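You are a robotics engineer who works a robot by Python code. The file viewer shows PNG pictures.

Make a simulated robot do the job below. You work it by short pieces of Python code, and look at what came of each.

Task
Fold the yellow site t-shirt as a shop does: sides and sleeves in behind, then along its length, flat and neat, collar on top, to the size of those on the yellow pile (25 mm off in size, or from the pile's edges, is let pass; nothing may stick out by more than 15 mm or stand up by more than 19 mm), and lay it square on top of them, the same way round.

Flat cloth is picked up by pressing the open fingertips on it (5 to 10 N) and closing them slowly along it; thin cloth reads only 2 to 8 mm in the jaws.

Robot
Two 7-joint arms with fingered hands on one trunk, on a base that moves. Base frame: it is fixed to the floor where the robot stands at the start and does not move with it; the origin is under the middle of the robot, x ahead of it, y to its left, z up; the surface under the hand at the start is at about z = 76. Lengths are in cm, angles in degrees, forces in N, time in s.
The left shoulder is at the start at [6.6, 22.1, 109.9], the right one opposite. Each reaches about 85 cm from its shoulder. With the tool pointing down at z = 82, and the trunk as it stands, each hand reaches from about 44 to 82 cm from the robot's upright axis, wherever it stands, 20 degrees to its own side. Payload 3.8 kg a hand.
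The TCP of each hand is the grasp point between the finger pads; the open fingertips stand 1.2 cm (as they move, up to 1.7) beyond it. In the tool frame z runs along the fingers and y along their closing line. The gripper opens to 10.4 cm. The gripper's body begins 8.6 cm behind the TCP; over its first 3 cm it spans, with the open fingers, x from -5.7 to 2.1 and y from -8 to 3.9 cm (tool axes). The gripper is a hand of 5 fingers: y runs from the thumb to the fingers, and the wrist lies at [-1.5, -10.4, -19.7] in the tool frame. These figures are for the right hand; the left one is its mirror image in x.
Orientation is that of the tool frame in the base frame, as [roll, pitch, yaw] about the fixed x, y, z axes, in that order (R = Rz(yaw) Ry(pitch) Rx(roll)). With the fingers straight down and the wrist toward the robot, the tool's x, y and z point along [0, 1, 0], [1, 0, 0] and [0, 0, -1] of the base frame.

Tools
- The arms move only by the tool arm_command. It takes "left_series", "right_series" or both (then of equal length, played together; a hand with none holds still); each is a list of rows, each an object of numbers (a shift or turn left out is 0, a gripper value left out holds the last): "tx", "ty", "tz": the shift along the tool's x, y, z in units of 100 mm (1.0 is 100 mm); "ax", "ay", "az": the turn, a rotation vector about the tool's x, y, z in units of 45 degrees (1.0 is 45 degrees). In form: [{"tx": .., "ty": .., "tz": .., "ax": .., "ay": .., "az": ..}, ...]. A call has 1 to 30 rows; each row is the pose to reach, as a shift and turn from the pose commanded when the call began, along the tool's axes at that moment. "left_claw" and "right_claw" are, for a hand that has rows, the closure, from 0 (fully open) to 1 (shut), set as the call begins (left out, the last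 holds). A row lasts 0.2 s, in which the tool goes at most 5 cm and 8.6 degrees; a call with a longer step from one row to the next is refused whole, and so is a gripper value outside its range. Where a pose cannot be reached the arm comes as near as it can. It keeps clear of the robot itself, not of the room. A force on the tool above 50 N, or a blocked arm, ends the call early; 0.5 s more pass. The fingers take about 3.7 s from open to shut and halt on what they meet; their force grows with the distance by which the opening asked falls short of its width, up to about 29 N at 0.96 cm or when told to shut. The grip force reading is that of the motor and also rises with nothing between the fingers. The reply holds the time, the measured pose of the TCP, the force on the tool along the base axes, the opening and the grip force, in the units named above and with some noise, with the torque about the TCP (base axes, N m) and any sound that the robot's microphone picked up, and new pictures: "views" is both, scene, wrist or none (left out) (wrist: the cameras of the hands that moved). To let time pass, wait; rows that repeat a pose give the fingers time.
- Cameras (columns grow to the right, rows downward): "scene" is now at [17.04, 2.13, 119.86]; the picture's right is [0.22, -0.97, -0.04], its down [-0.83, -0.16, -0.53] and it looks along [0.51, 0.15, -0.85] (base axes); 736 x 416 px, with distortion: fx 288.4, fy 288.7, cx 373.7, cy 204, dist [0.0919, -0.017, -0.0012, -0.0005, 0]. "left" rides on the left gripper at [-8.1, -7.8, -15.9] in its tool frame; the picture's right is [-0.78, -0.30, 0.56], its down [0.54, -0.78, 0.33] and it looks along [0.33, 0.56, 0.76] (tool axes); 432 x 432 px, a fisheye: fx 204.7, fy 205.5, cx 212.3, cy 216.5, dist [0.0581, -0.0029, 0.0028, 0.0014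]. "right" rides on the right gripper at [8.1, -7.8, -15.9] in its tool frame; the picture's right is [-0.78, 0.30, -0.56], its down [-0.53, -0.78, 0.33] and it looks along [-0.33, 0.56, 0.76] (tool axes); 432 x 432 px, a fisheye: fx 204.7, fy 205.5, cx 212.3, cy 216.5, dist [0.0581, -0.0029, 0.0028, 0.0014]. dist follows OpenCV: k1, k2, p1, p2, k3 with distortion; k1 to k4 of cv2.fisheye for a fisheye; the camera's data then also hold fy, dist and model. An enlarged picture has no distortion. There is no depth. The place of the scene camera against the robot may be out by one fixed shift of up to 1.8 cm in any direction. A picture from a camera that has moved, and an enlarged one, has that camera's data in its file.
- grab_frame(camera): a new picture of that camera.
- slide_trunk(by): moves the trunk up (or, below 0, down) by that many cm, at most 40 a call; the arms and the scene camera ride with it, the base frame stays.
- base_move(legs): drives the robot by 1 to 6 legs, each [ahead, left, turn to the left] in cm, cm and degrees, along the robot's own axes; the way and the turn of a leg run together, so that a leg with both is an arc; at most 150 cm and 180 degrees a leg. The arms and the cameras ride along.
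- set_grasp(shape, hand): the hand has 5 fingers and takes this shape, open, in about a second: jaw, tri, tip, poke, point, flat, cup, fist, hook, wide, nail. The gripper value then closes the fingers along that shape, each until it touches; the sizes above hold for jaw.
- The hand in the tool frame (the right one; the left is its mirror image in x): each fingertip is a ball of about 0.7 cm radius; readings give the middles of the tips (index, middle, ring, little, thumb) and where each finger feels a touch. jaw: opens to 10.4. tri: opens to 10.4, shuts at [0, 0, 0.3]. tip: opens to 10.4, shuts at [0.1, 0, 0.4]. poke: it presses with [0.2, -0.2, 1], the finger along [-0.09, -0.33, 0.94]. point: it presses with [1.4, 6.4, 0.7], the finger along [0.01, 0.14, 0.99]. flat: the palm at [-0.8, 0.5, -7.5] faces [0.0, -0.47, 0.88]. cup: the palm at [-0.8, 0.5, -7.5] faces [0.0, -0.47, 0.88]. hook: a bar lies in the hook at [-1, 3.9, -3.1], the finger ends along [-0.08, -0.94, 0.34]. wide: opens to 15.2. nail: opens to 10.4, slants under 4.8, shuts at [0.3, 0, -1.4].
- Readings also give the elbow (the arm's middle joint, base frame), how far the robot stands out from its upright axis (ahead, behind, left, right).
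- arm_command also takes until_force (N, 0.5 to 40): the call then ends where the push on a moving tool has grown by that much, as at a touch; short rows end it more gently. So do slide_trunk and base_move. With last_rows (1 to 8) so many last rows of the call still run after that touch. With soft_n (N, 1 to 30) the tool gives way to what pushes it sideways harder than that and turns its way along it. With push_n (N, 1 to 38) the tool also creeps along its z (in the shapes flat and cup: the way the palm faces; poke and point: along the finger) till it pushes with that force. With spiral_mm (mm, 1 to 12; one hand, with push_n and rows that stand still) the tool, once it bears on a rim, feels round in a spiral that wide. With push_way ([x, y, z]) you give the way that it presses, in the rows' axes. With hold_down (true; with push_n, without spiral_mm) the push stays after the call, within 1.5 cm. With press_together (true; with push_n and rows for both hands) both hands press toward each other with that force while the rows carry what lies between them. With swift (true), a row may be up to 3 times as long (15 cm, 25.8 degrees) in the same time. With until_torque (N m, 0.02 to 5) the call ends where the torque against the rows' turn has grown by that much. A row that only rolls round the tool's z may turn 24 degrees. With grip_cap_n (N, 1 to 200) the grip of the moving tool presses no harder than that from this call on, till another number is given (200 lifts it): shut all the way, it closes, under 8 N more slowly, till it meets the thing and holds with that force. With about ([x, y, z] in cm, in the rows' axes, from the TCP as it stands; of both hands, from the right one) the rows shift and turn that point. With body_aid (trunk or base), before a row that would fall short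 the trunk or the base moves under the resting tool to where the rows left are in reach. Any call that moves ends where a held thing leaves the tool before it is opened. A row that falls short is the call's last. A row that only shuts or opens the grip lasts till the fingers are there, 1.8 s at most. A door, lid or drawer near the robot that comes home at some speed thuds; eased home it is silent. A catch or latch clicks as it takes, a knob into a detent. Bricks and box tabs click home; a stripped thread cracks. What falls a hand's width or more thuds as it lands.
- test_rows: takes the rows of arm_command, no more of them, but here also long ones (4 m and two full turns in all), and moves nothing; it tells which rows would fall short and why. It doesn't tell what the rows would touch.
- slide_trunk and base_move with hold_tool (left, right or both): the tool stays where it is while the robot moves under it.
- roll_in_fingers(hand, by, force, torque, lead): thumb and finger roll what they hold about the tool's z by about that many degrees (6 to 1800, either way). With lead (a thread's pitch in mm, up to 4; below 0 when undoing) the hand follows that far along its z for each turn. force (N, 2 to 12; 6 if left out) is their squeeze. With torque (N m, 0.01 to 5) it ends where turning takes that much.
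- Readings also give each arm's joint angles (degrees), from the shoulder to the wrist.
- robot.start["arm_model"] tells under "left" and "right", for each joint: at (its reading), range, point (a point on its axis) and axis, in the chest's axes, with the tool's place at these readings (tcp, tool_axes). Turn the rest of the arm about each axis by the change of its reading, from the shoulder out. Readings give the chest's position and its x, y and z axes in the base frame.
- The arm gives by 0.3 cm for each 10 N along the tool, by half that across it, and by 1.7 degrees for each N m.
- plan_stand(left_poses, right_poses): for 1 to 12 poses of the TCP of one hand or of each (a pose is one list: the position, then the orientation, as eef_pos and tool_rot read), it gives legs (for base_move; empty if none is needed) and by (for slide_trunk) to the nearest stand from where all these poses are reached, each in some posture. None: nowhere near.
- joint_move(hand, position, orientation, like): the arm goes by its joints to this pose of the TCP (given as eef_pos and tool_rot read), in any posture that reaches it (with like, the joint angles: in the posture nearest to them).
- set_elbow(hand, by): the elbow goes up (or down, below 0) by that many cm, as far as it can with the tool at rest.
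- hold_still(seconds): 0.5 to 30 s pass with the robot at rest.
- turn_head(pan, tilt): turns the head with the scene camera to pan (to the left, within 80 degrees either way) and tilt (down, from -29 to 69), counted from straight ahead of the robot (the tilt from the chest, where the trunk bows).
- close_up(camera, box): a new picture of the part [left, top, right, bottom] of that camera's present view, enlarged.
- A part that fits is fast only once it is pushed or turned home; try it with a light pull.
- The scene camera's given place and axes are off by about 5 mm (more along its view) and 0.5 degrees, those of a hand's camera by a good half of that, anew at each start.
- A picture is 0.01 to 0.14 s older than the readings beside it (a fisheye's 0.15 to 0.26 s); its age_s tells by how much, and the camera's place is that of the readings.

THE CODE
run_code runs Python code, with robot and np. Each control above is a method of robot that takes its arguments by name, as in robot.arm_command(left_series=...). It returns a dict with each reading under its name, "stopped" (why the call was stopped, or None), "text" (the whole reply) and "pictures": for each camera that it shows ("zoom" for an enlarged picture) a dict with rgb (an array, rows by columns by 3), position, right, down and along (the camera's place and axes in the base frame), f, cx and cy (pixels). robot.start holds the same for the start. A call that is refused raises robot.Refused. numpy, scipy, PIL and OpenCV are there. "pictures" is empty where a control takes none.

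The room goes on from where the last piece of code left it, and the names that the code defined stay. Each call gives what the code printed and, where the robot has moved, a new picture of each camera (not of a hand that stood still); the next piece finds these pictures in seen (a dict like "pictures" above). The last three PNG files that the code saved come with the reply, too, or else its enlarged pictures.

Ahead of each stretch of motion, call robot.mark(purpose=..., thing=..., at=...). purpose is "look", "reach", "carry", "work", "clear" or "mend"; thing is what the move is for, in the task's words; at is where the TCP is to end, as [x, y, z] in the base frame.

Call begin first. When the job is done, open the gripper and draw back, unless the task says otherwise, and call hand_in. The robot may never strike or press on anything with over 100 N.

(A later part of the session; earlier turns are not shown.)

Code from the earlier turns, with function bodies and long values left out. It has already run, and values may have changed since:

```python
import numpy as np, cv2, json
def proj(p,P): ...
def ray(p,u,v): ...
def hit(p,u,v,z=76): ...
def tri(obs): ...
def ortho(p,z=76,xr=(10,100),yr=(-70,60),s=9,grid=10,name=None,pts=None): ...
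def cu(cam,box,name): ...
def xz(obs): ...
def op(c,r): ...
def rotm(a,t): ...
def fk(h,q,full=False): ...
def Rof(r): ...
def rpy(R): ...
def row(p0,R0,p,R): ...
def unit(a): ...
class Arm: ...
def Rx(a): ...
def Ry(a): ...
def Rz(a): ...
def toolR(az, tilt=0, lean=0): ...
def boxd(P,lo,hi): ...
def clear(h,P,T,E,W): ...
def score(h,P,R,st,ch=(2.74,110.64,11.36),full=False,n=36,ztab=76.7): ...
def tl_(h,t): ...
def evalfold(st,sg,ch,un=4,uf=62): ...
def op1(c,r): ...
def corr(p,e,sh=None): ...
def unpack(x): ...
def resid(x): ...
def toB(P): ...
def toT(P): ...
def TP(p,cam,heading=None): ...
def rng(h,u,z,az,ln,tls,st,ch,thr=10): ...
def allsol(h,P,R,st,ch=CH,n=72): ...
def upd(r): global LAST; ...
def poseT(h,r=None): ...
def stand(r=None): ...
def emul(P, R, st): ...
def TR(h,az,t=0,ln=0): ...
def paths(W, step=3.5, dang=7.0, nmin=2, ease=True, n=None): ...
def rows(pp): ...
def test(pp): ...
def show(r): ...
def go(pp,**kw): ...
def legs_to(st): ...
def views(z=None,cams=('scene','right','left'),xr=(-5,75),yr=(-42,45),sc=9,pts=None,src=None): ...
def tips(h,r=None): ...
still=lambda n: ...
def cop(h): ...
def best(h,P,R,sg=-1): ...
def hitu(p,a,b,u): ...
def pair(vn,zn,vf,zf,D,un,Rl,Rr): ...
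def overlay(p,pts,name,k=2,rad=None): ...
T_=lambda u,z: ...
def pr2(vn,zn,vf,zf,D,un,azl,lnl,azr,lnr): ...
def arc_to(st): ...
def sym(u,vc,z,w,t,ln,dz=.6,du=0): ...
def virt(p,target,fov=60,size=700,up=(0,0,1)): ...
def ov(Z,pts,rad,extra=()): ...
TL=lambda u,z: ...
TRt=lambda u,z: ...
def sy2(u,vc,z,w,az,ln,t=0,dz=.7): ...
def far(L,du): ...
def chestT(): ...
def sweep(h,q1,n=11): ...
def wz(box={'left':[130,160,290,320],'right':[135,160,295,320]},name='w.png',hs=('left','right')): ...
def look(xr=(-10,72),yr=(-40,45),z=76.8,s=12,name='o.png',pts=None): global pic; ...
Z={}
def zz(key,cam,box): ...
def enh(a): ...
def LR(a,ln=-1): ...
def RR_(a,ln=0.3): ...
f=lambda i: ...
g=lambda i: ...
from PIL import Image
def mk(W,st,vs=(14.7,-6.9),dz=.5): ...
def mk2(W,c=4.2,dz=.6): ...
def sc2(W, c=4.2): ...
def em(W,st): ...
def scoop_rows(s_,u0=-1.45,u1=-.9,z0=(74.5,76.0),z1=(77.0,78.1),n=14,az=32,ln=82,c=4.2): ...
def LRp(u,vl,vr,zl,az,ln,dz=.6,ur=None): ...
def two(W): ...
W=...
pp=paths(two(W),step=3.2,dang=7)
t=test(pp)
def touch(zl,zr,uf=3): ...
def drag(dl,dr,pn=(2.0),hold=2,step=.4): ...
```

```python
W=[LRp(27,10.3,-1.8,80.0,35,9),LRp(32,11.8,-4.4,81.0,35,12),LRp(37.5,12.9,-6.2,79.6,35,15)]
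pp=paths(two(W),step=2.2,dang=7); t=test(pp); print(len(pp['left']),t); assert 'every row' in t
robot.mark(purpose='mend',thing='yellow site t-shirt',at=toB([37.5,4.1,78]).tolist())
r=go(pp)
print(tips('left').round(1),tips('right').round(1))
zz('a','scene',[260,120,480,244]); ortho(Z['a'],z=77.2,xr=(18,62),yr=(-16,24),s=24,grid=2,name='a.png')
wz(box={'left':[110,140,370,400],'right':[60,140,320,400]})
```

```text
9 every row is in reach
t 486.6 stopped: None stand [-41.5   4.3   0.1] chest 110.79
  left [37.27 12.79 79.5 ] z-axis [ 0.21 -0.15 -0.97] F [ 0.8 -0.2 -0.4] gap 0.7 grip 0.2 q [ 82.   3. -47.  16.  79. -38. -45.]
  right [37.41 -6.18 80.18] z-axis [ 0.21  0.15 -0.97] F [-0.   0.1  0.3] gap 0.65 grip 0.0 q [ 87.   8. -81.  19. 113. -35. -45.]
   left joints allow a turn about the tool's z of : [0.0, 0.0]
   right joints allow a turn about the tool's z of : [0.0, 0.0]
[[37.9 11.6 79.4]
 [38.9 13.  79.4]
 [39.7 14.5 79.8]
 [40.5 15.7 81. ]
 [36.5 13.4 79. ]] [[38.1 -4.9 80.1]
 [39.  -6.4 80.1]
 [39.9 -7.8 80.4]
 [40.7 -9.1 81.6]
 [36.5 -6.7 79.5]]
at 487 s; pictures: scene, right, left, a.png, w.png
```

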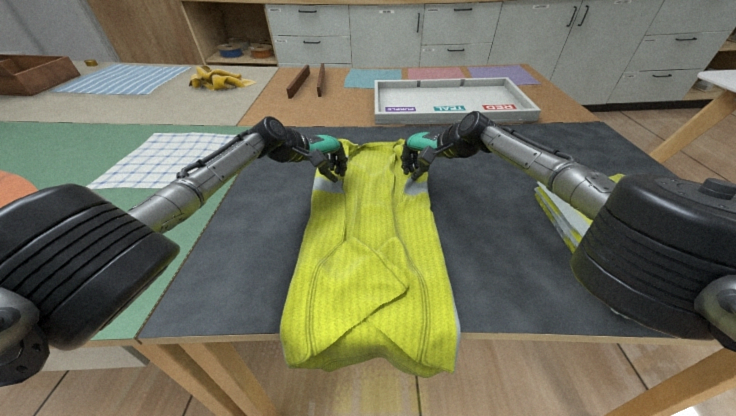

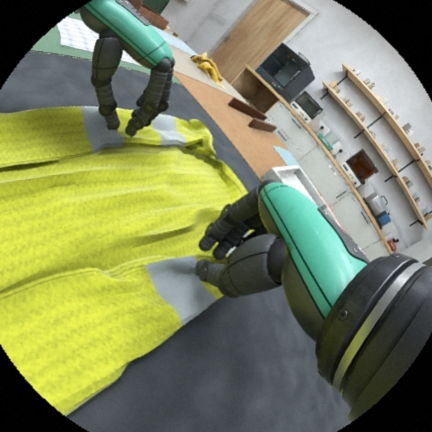

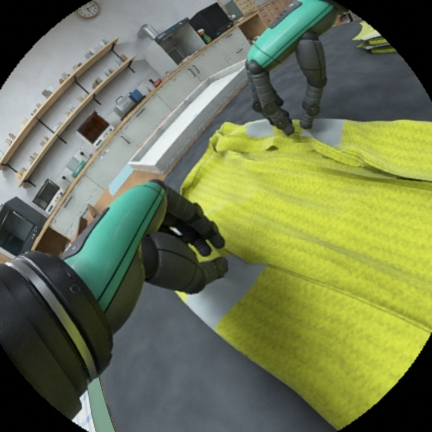

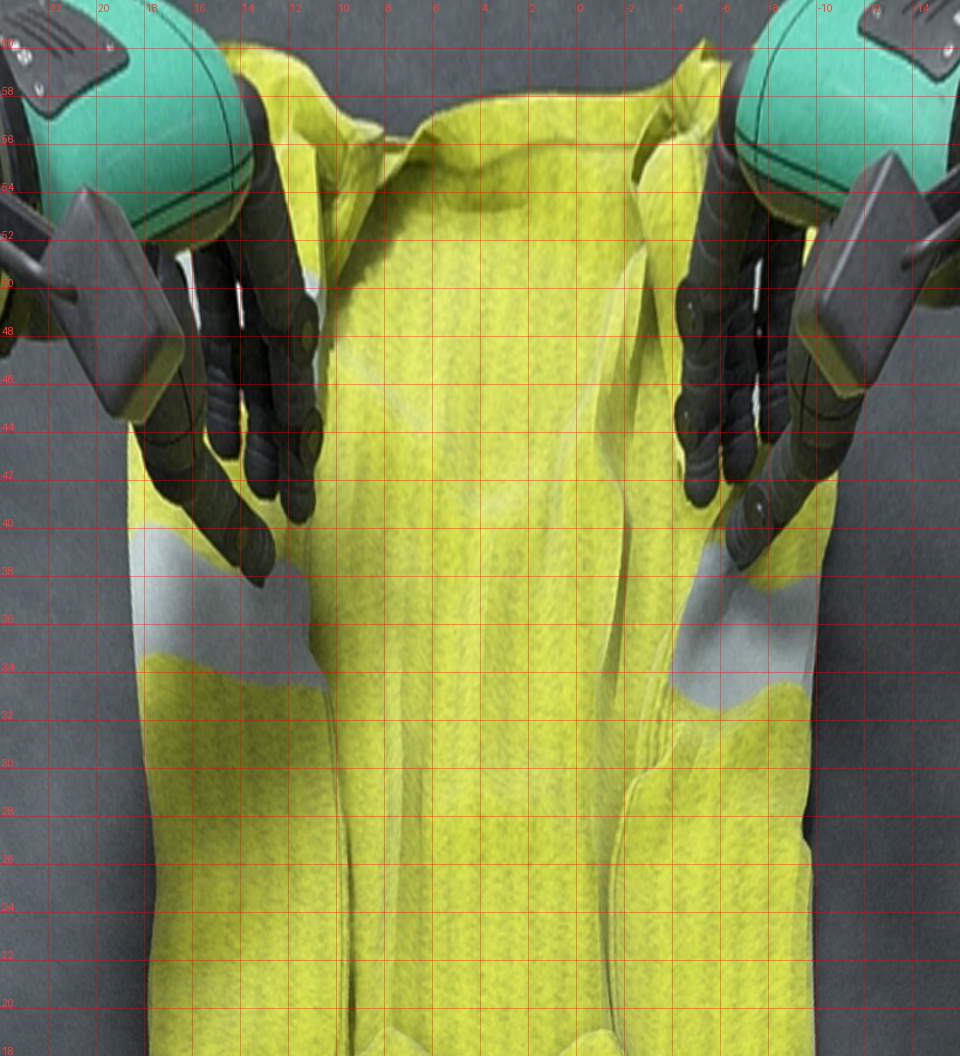

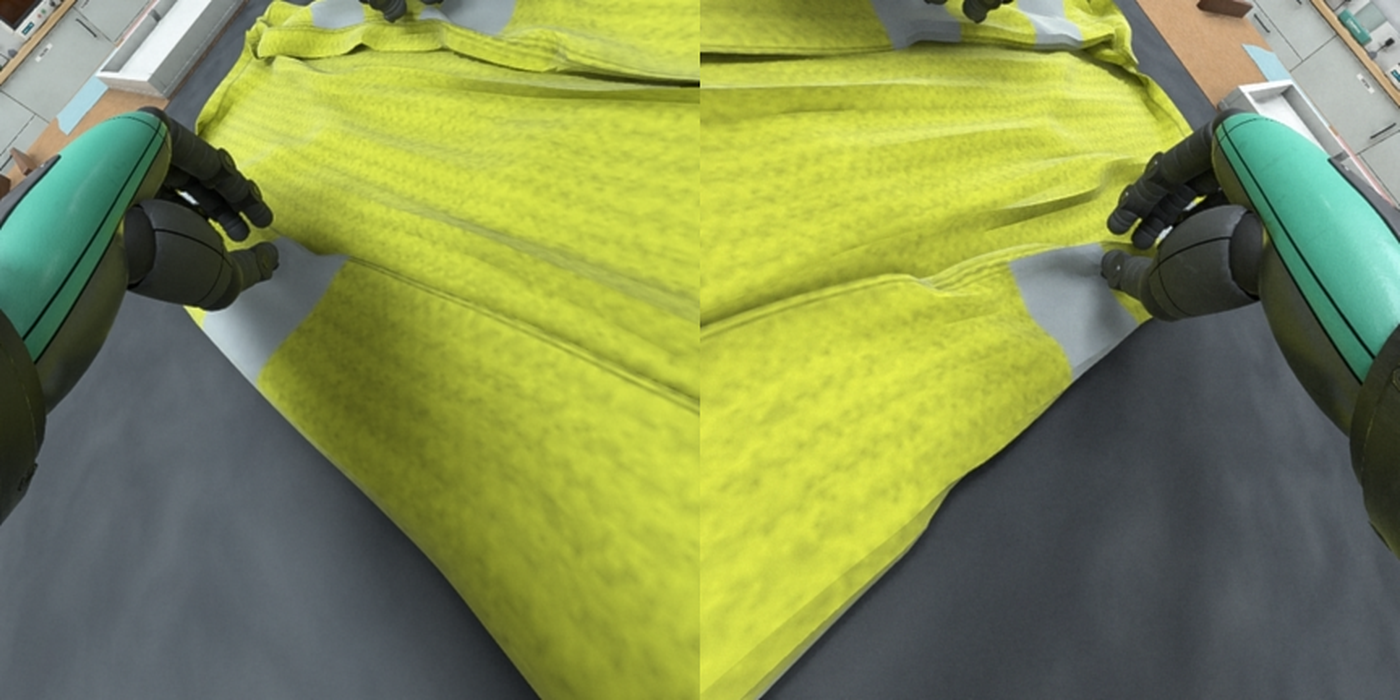

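```python
r=touch(77.75,78.45)
r=drag((0,-2.7),(-.2,3.6),step=.5)
zz('a','scene',[260,120,480,244]); ortho(Z['a'],z=77.2,xr=(18,62),yr=(-16,24),s=24,grid=2,name='a.png')
wz(box={'left':[110,140,370,400],'right':[60,140,320,400]})
```

```text
t 487.7 stopped: None stand [-41.5   4.3   0.1] chest 110.79
  left [37.22 12.85 79.04] z-axis [ 0.21 -0.15 -0.97] F [ 1.  -0.1 -0.6] gap 0.7 grip 0.1 q [ 83.   1. -46.  12.  80. -38. -48.]
  right [37.43 -6.19 79.35] z-axis [ 0.21  0.14 -0.97] F [ 0.1 -0.3  0.4] gap 0.65 grip 0.1 q [ 87.   4. -78.  12. 115. -36. -51.]
   left hand out of reach, approached as far as the arm can : row 3 (row 3: the arm is stretched; short by 0.5 cm and 0.0 degrees)
   left joints allow a turn about the tool's z of : [0.0, 0.0]
   right joints allow a turn about the tool's z of : [0.0, 0.0]
t 489.1 stopped: None stand [-41.5   4.3   0.1] chest 110.72
  left [37.07 12.6  78.63] z-axis [ 0.21 -0.15 -0.97] F [ 0.6 -0.2 -0.5] gap 0.7 grip 0.1 q [ 82.   2. -47.  16.  79. -38. -45.]
  right [37.36 -5.7  79.02] z-axis [ 0.21  0.14 -0.97] F [ 0.1 -0.6  0.7] gap 0.65 grip 0.0 q [ 87.   4. -78.  11. 114. -36. -51.]
   left hand out of reach, approached as far as the arm can : row 4 (row 4: the arm is stretched; short by 0.2 cm and 0.0 degrees)
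   left joints allow a turn about the tool's z of : [0.0, 0.0]
   right joints allow a turn about the tool's z of : [0.0, 0.0]
at 489 s; pictures: scene, right, left, a.png, w.png
```

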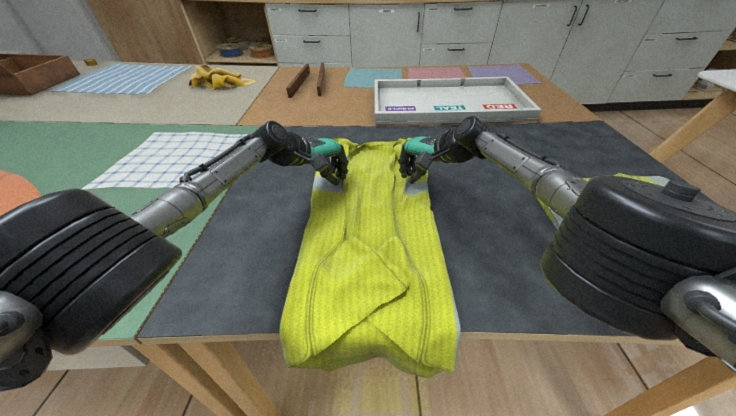

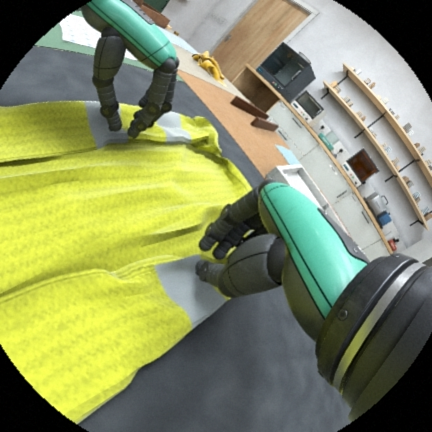

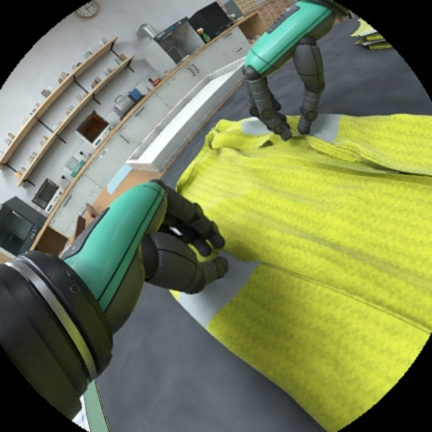

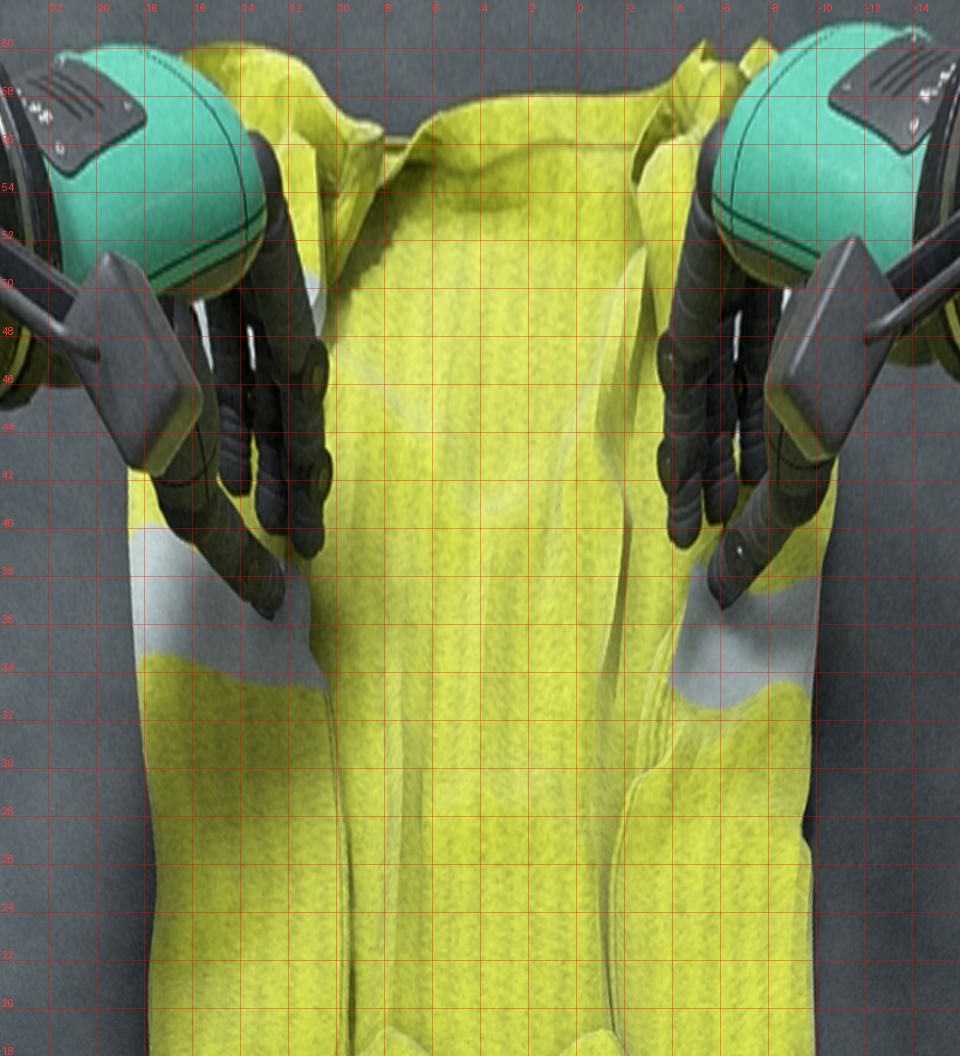

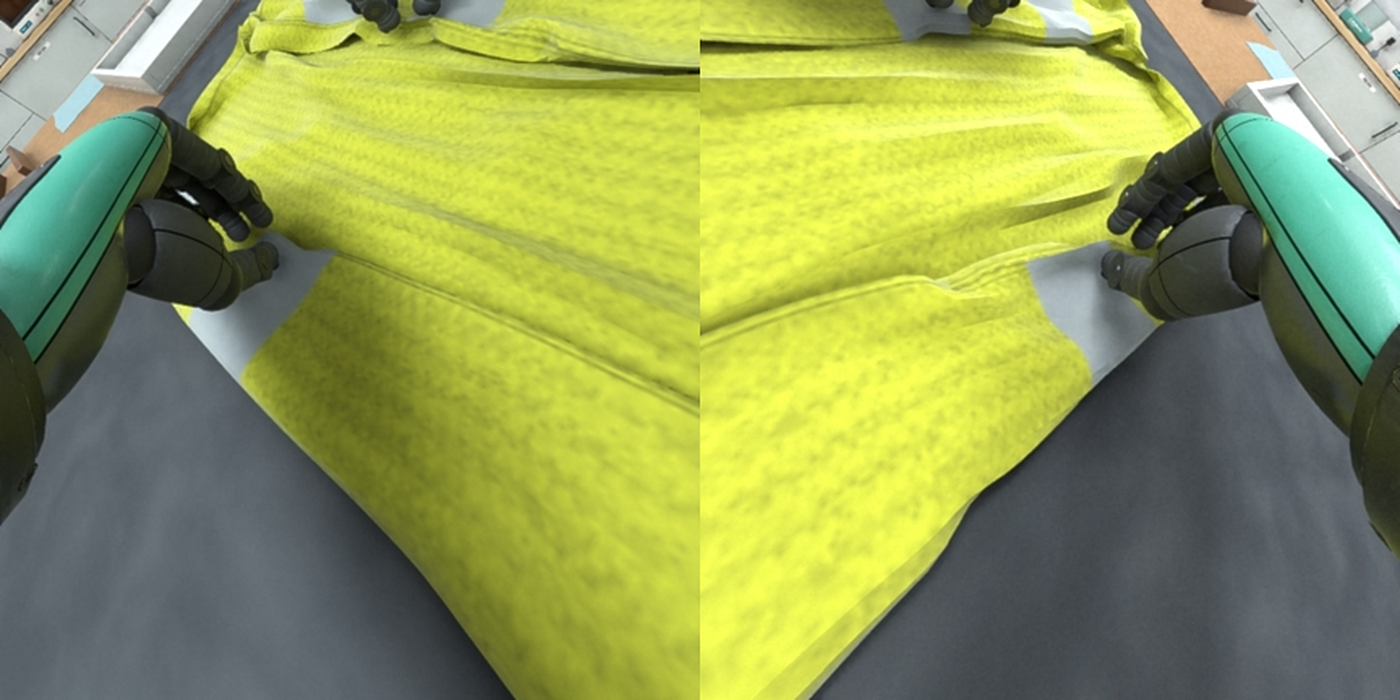

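```python
r=upd(robot.base_move(legs=arc_to((-21.7,4.2,0.)),hold_tool='both')); show(r)
pp=paths(two([LRp(38.3,12.9,-6.0,77.9,35,12,dz=.65)]),step=.6,dang=2); t=test(pp); print(t); assert 'every row' in t
print(tips('left').round(1),tips('right').round(1))
zz('a','scene',[230,140,510,298]); ortho(Z['a'],z=77.2,xr=(18,62),yr=(-16,24),s=24,grid=2,name='a.png')
```

```text
t 491.4 stopped: None stand [-41.5   4.1   0.2] chest 110.72
  left [37.22 12.63 78.71] z-axis [ 0.21 -0.15 -0.97] F [ 0.7 -0.1 -0.7] gap 0.7 grip 0.2 q [ 81.   4. -51.  18.  82. -37. -43.]
  right [37.43 -5.74 79.08] z-axis [ 0.21  0.14 -0.97] F [ 0.2 -0.4  0.6] gap 0.65 grip 0.0 q [ 86.   8. -80.  18. 112. -34. -46.]
   cut short : leg 1
left hand would fall short: row 2, 3, 4, 5 (row 2: the arm is stretched; short by 0.4 cm and 1.0 degrees; the last pose is in reach with the trunk moved by -10.0 cm; with body_aid the robot looks for a place from which the rows are in reach)
right hand would fall short: row 3, 4, 5 (row 3: the arm is stretched; short by 0.6 cm and 1.0 degrees; the last pose is in reach with the trunk moved by -10.0 cm; with body_aid the robot looks for a place from which the rows are in reach)
Traceback (most recent call last):
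  File "code183", line 2, in <module>
    pp=paths(two([LRp(38.3,12.9,-6.0,77.9,35,12,dz=.65)]),step=.6,dang=2); t=test(pp); print(t); assert 'every row' in t
                                                                                                        ^^^^^^^^^^^^^^^^
AssertionError
at 491 s; pictures: scene
```

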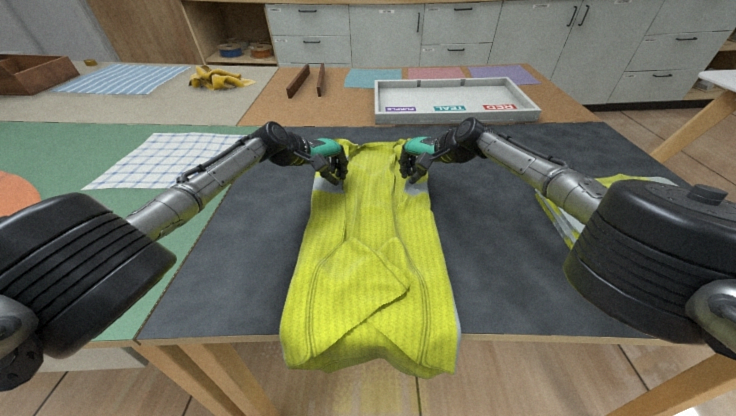

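```python
pp=paths(two([LRp(37.6,12.7,-6.0,78.05,33,29,dz=.65)]),step=.6,dang=4); t=test(pp); print(t); assert 'every row' in t
r=go(pp,until_force=3)
assert not any('out of reach' in k for k in r)
print(tips('left').round(1)[4],tips('right').round(1)[4])
r=drag((0,-2.7),(-.2,3.6),step=.5)
zz('a','scene',[260,120,480,244]); ortho(Z['a'],z=77.2,xr=(18,62),yr=(-16,24),s=24,grid=2,name='a.png')
wz(box={'left':[110,140,370,400],'right':[60,140,320,400]})
```

```text
every row is in reach
t 493.1 stopped: None stand [-41.5   4.1   0.2] chest 110.72
  left [37.6 12.7 78. ] z-axis [ 0.4  -0.26 -0.88] F [ 0.6  0.2 -0.3] gap 0.7 grip 0.0 q [ 69.  12. -45.  37.  86. -25. -48.]
  right [37.65 -6.06 78.7 ] z-axis [ 0.41  0.27 -0.87] F [-0.5 -0.6  0.7] gap 0.65 grip 0.0 q [ 76.  20. -71.  39. 115. -18. -52.]
   left joints allow a turn about the tool's z of : [0.0, 0.0]
   right joints allow a turn about the tool's z of : [0.0, -10.0]
[36.9 13.2 77.3] [36.9 -6.5 77.8]
t 495.8 stopped: None stand [-41.5   4.1   0.2] chest 110.72
  left [37.63 10.08 77.82] z-axis [ 0.4  -0.26 -0.88] F [1.  1.8 2.4] gap 0.75 grip 0.0 q [ 70.   8. -46.  34.  84. -23. -46.]
  right [37.44 -2.43 78.51] z-axis [ 0.41  0.27 -0.87] F [ 0.1 -1.3  1.2] gap 0.75 grip 0.0 q [ 77.  16. -75.  39. 111. -15. -45.]
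   left joints allow a turn about the tool's z of : [0.0, 0.0]
   right joints allow a turn about the tool's z of : [0.0, 0.0]
at 496 s; pictures: scene, right, left, a.png, w.png
```

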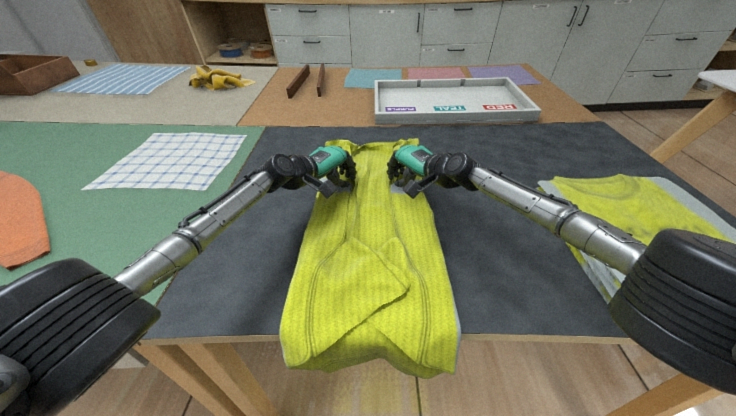

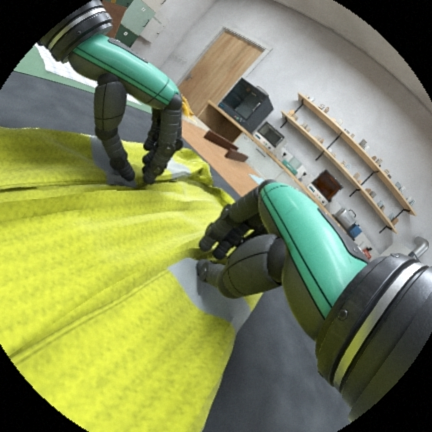

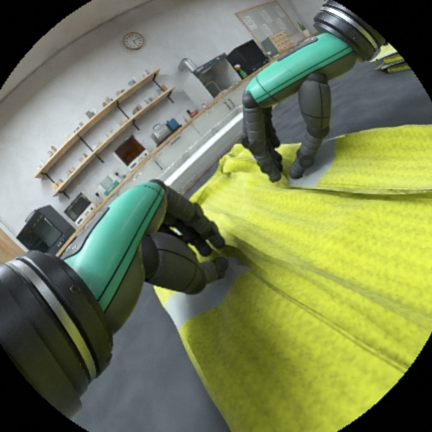

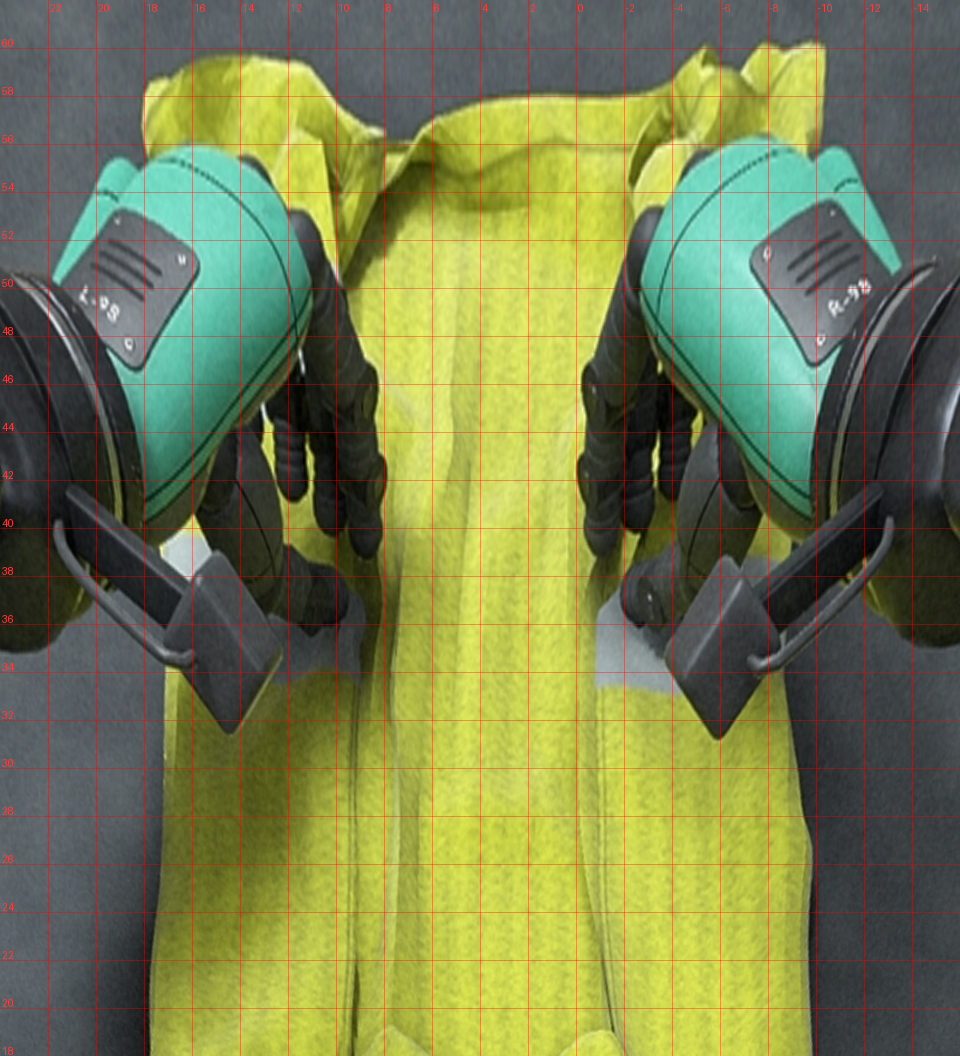

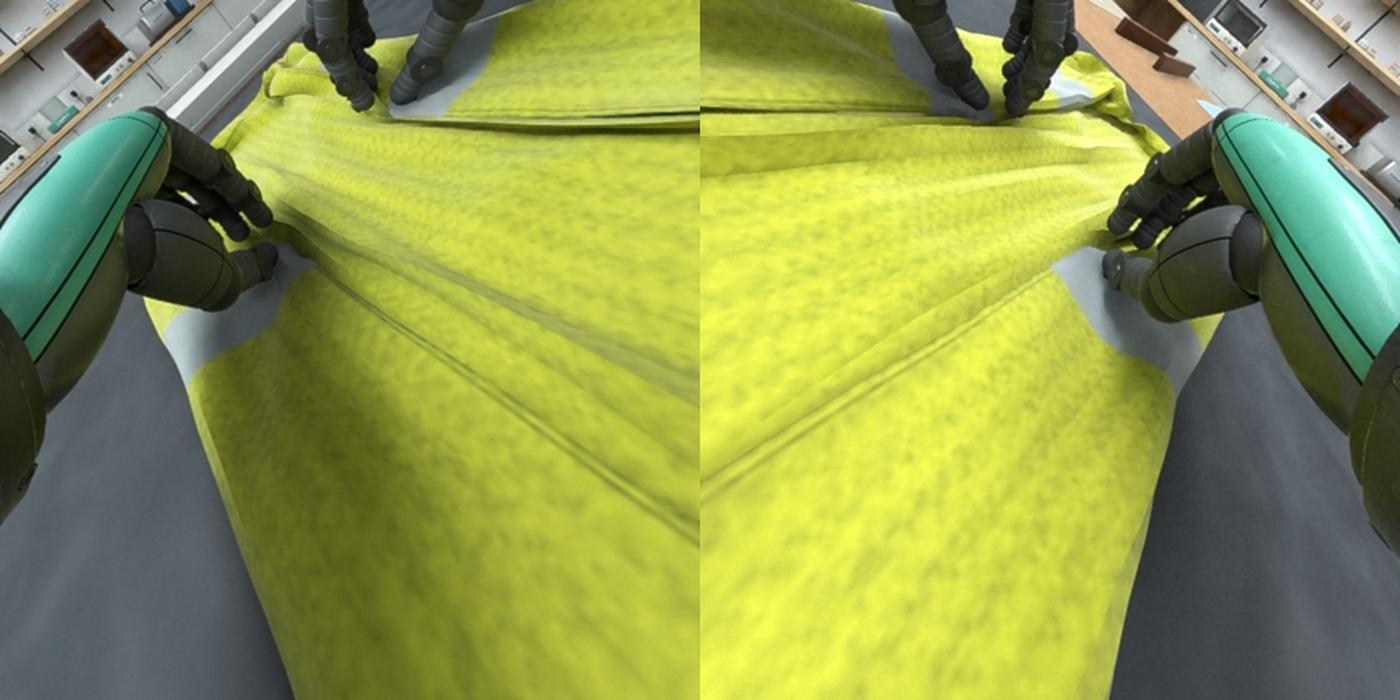

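```python
W=[LRp(37.3,10.2,-2.5,80.5,33,28),LRp(33,12.5,-5,87,27,20),LRp(31.5,14,-6.5,91.5,24,15)]
pp=paths(two(W),step=2.6,dang=6); t=test(pp); print(t); assert 'every row' in t
robot.mark(purpose='mend',thing='yellow site t-shirt',at=toB([52,4.1,85.5]).tolist())
r=go(pp,left_claw=.7,right_claw=.7)
r=upd(robot.base_move(legs=arc_to((-21.7,4.2,0.)))); print(r['stopped'],stand())
r=upd(robot.slide_trunk(by=-6)); show(r)
print(r['chest position'],r['chest axes'])
zz('a','scene',[230,100,510,258]); ortho(Z['a'],z=77.2,xr=(26,66),yr=(-16,24),s=26,grid=2,name='a.png')
ims=[zz('wl','left',[185,165,335,315]),zz('wr','right',[95,170,245,320])]
Image.fromarray(np.hstack(ims)).resize((1500,750),Image.LANCZOS).save('w.png')
```

```text
every row is in reach
t 498.4 stopped: None stand [-41.5   4.1   0.2] chest 110.73
  left [31.42 13.96 91.28] z-axis [ 0.24 -0.11 -0.96] F [ 0.7 -0.  -0.8] gap 3.06 grip 0.0 q [ 76.  28. -52.  75.  50. -55.  13.]
  right [31.48 -6.5  92.01] z-axis [ 0.23  0.1  -0.97] F [0.2 0.2 0.3] gap 3.16 grip 0.1 q [ 114.   33. -112.   75.   82.  -29.   28.]
   left joints allow a turn about the tool's z of : [60.0, -100.0]
   right joints allow a turn about the tool's z of : [100.0, 0.0]
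None (np.float64(-21.362014043981507), np.float64(4.1915577038538965), 0.0)
t 502.7 stopped: None stand [-21.4   4.2   0. ] chest 104.05
  left [51.29 14.12 85.51] z-axis [ 0.24 -0.11 -0.96] F [ 1.2 -0.2 -0.4] gap 3.06 grip 0.0 q [ 70.  21. -34.  83.  38. -66.   8.]
  right [51.3  -6.41 86.25] z-axis [ 0.23  0.1  -0.97] F [-0.2 -0.1  0.5] gap 3.16 grip 0.1 q [ 85.  36. -59.  83.  54. -55.  20.]
[13.21, 19.46, 104.05] [[0.9503, -0.1236, -0.2859], [0.129, 0.9916, 0.0001], [0.2835, -0.0369, 0.9583]]
at 503 s; pictures: scene, right, left, a.png, w.png
```

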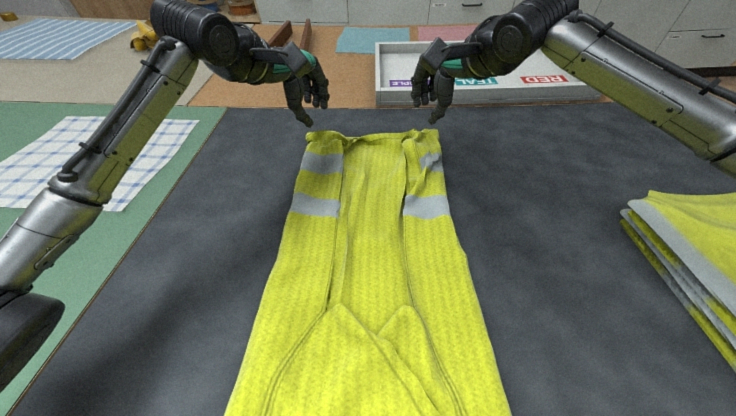

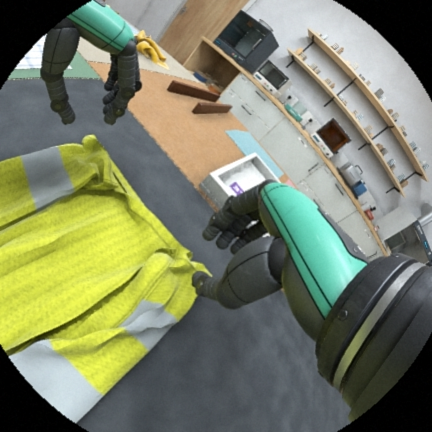

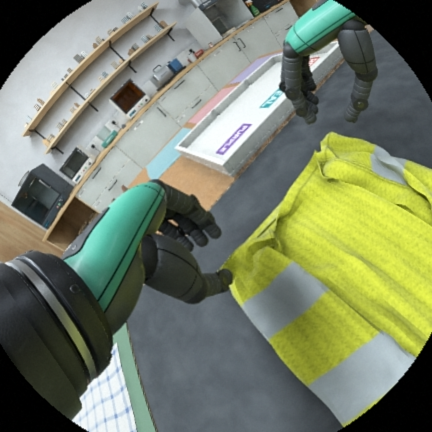

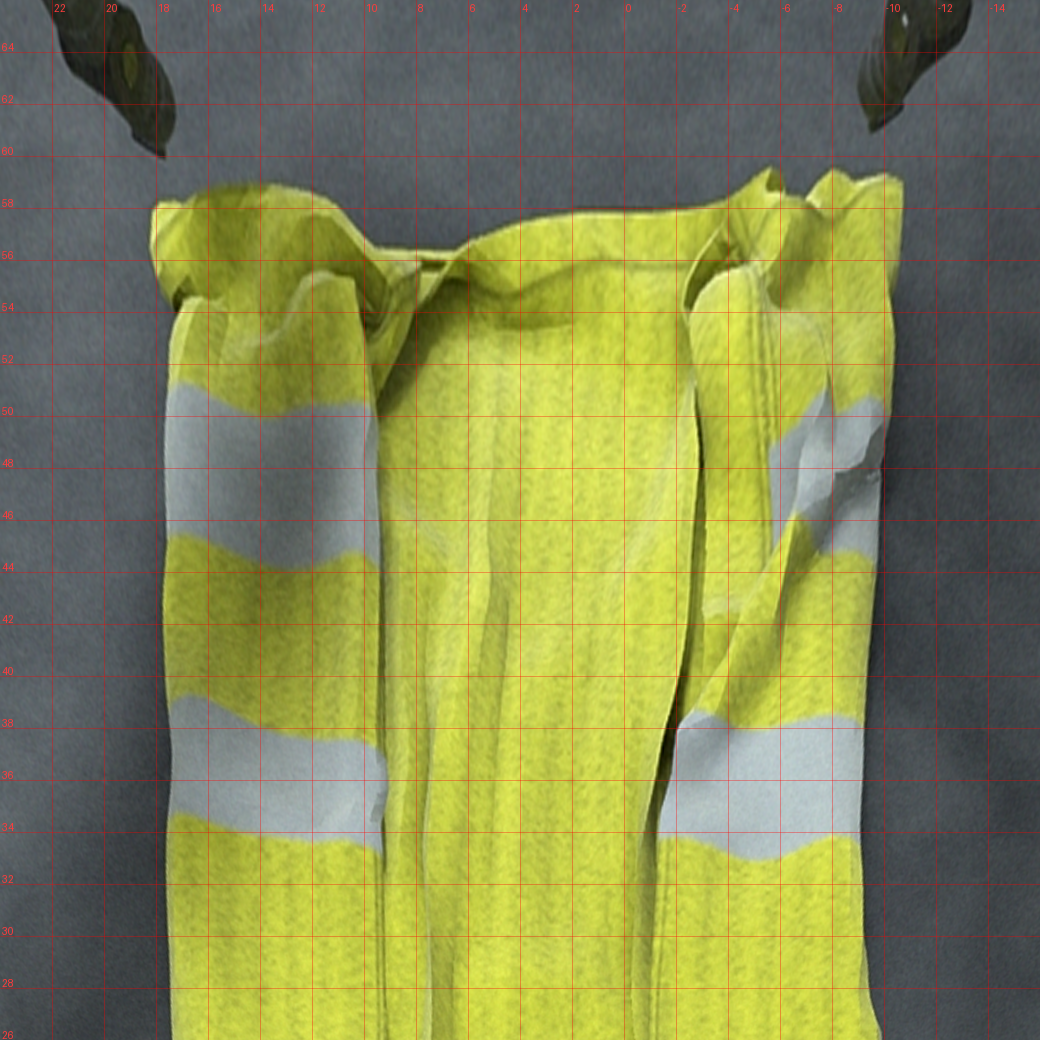

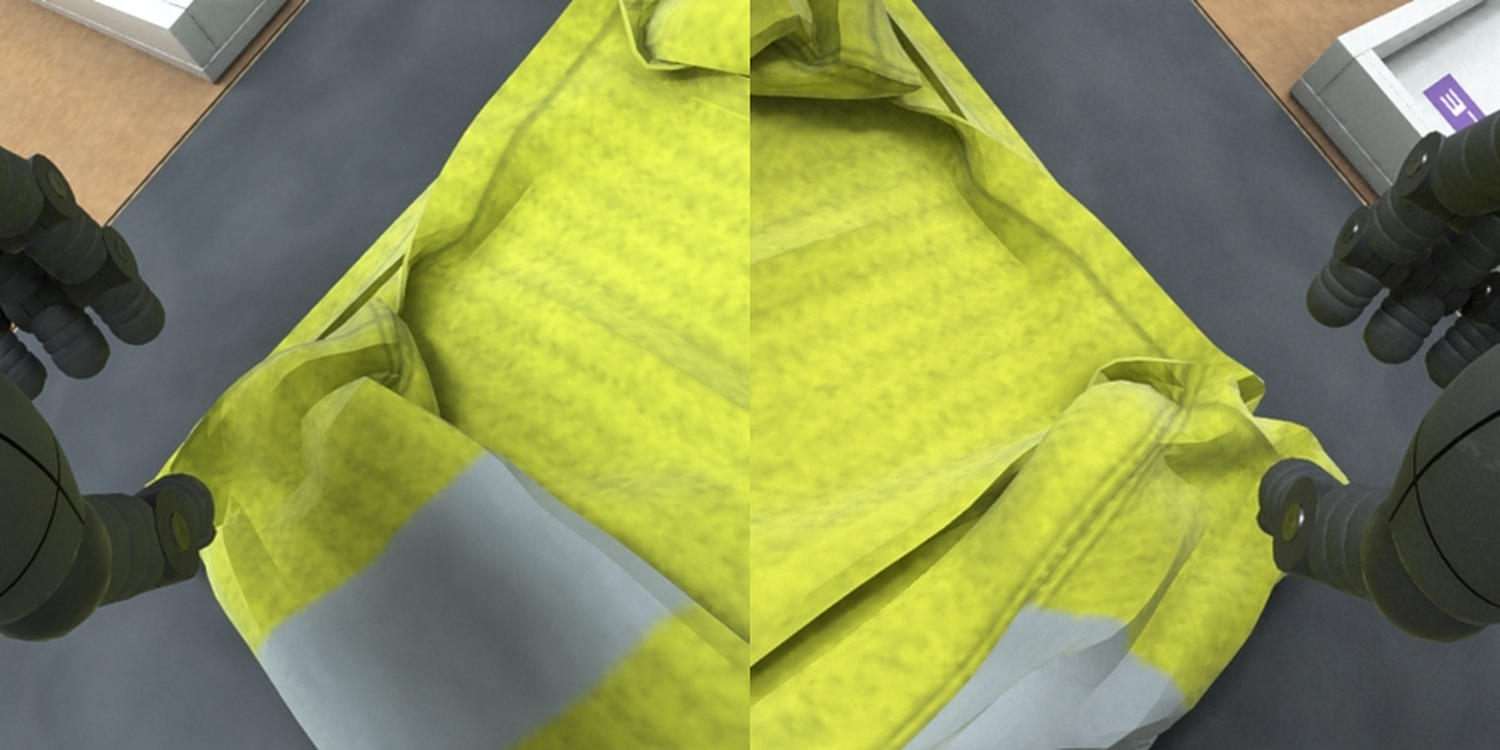

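```python
a=zz('hl','scene',[298,118,378,163]); b=zz('hr','scene',[380,118,460,163])
Image.fromarray(np.vstack([a,b])).save('a.png'); print(a.shape)
ims=[zz('wl','left',[215,205,305,295]),zz('wrl','right',[55,120,145,210])]
Image.fromarray(np.hstack(ims)).resize((1500,750),Image.LANCZOS).save('w.png'); print(ims[0].shape)
ims=[zz('wr','right',[125,215,215,305]),zz('wlr','left',[305,120,395,210])]
Image.fromarray(np.hstack(ims)).resize((1500,750),Image.LANCZOS).save('w2.png')
```

```text
(416, 736, 3)
(432, 432, 3)
at 503 s; pictures: a.png, w.png, w2.png
```

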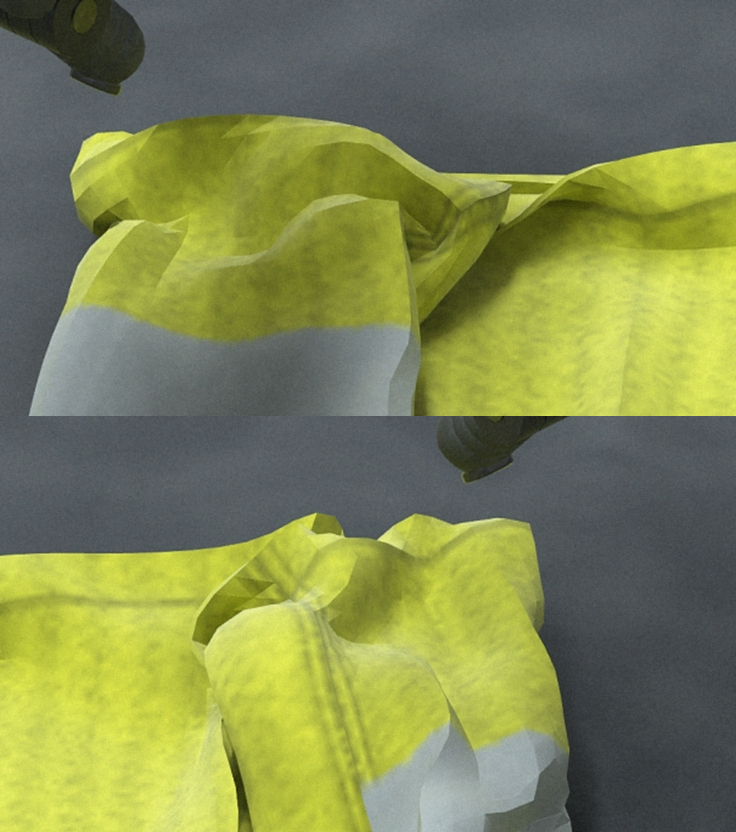

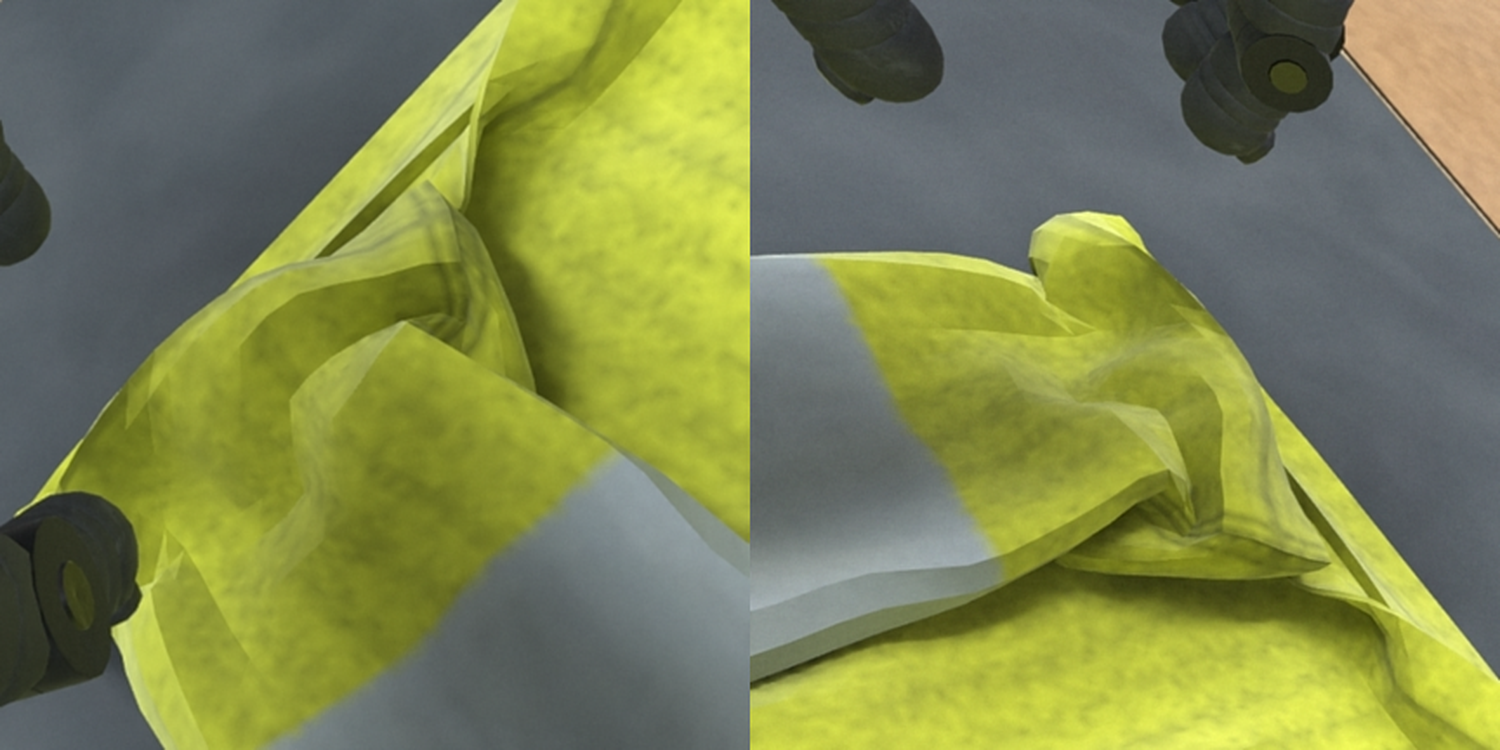

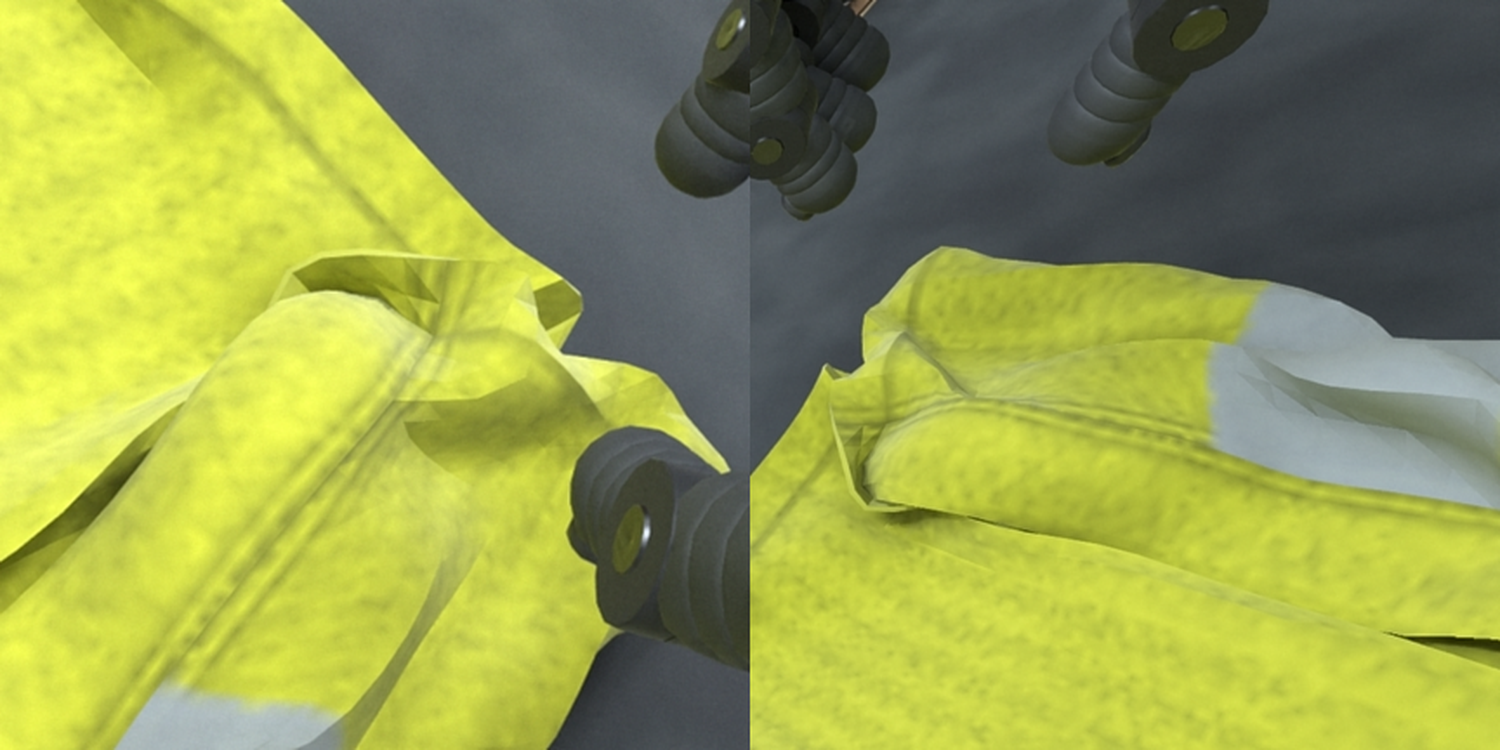

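```python
k=432/750
def T3(*obs):
    o=[]
    for key,x,y in obs:
        if key[0]=='w': o.append((Z[key],(x%750)*k,y*k))
        else: o.append((Z[key],x,y%416))
    X,e=tri(o); return X.round(1),e
print('L ear tip',T3(('wl',430,181),('wrl',1330,563),('hl',511,185)))
print('L ear tip 2cam',T3(('wl',430,181),('wrl',1330,563)))
print('L pleat peak',T3(('wl',405,322),('wrl',1166,470),('hl',398,201)))
print('L band top a',T3(('wl',250,275),('wrl',1268,400),('hl',355,128)))
print('L band top b',T3(('wl',150,355),('wrl',1205,310),('hl',240,115)))
print('L band corner',T3(('wl',620,452),('wrl',1003,575),('hl',410,327)))
print('R seam end',T3(('wr',448,260),('wlr',833,410),('hr',262,543)))
print('R body hem peak',T3(('wr',572,283),('wlr',826,366),('hr',320,514)))
print('R ear inner',T3(('wr',292,270),('wlr',862,500),('hr',193,617)))
print('R corner',T3(('wr',728,472),('wlr',943,247),('hr',530,523)))
print('R band seam',T3(('wr',165,683),('wlr',1213,447),('hr',365,783)))
print('R pleat',T3(('wr',400,402),('wlr',972,398),('hr',342,641)))
```

```text
L ear tip (array([54.1,  7.7, 78.3]), [0.36, 0.35, 0.08])
L ear tip 2cam (array([54.2,  7.7, 78.3]), [0.35, 0.35])
L pleat peak (array([51.5, 10. , 79.8]), [0.27, 0.29, 0.1])
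L band top a (array([54.4, 11. , 79.8]), [0.35, 0.47, 0.13])
L band top b (array([54.4, 13.3, 80.2]), [0.38, 0.42, 0.31])
L band corner (array([48.3,  9.5, 78.6]), [0.28, 0.18, 0.12])
R seam end (array([54.1, -3.7, 79.6]), [0.2, 0.35, 0.16])
R body hem peak (array([55.8, -5.3, 79.4]), [0.44, 0.52, 0.14])
R ear inner (array([52.4, -2.1, 78.7]), [0.19, 0.47, 0.3])
R corner (array([55.7, -9.8, 79.2]), [0.55, 0.61, 0.15])
R band seam (array([47. , -5.3, 78.3]), [0.23, 0.46, 0.26])
R pleat (array([51.8, -5.1, 78.9]), [0.53, 0.42, 0.23])
at 503 s; pictures: none, as the robot has not moved
```

```python
ims=[]
for n in ['T1','ZB','ZC','ZA','Z1','Z2','ZC0','Z_']:
    p_=globals()[n]; print(n,np.round(p_['position'],1))
    ims.append(np.array(Image.fromarray(p_['rgb']).resize((490,277))))
Image.fromarray(np.vstack([np.hstack(ims[:3]),np.hstack(ims[3:6]),np.hstack(ims[6:]+[ims[0]*0])])).save('a.png')
```

```text
T1 [-10.9 -23.9 119.3]
ZB [-27.2 -14.4  72.4]
ZC [-23.    5.4 119.1]
ZA [-27.3  25.   71.1]
Z1 [-23.    5.4 119.1]
Z2 [-23.    5.4 119.1]
ZC0 [ -8.7  -7.5 119.3]
Z_ [ -8.7  -7.5 119.3]
at 503 s; pictures: a.png
```

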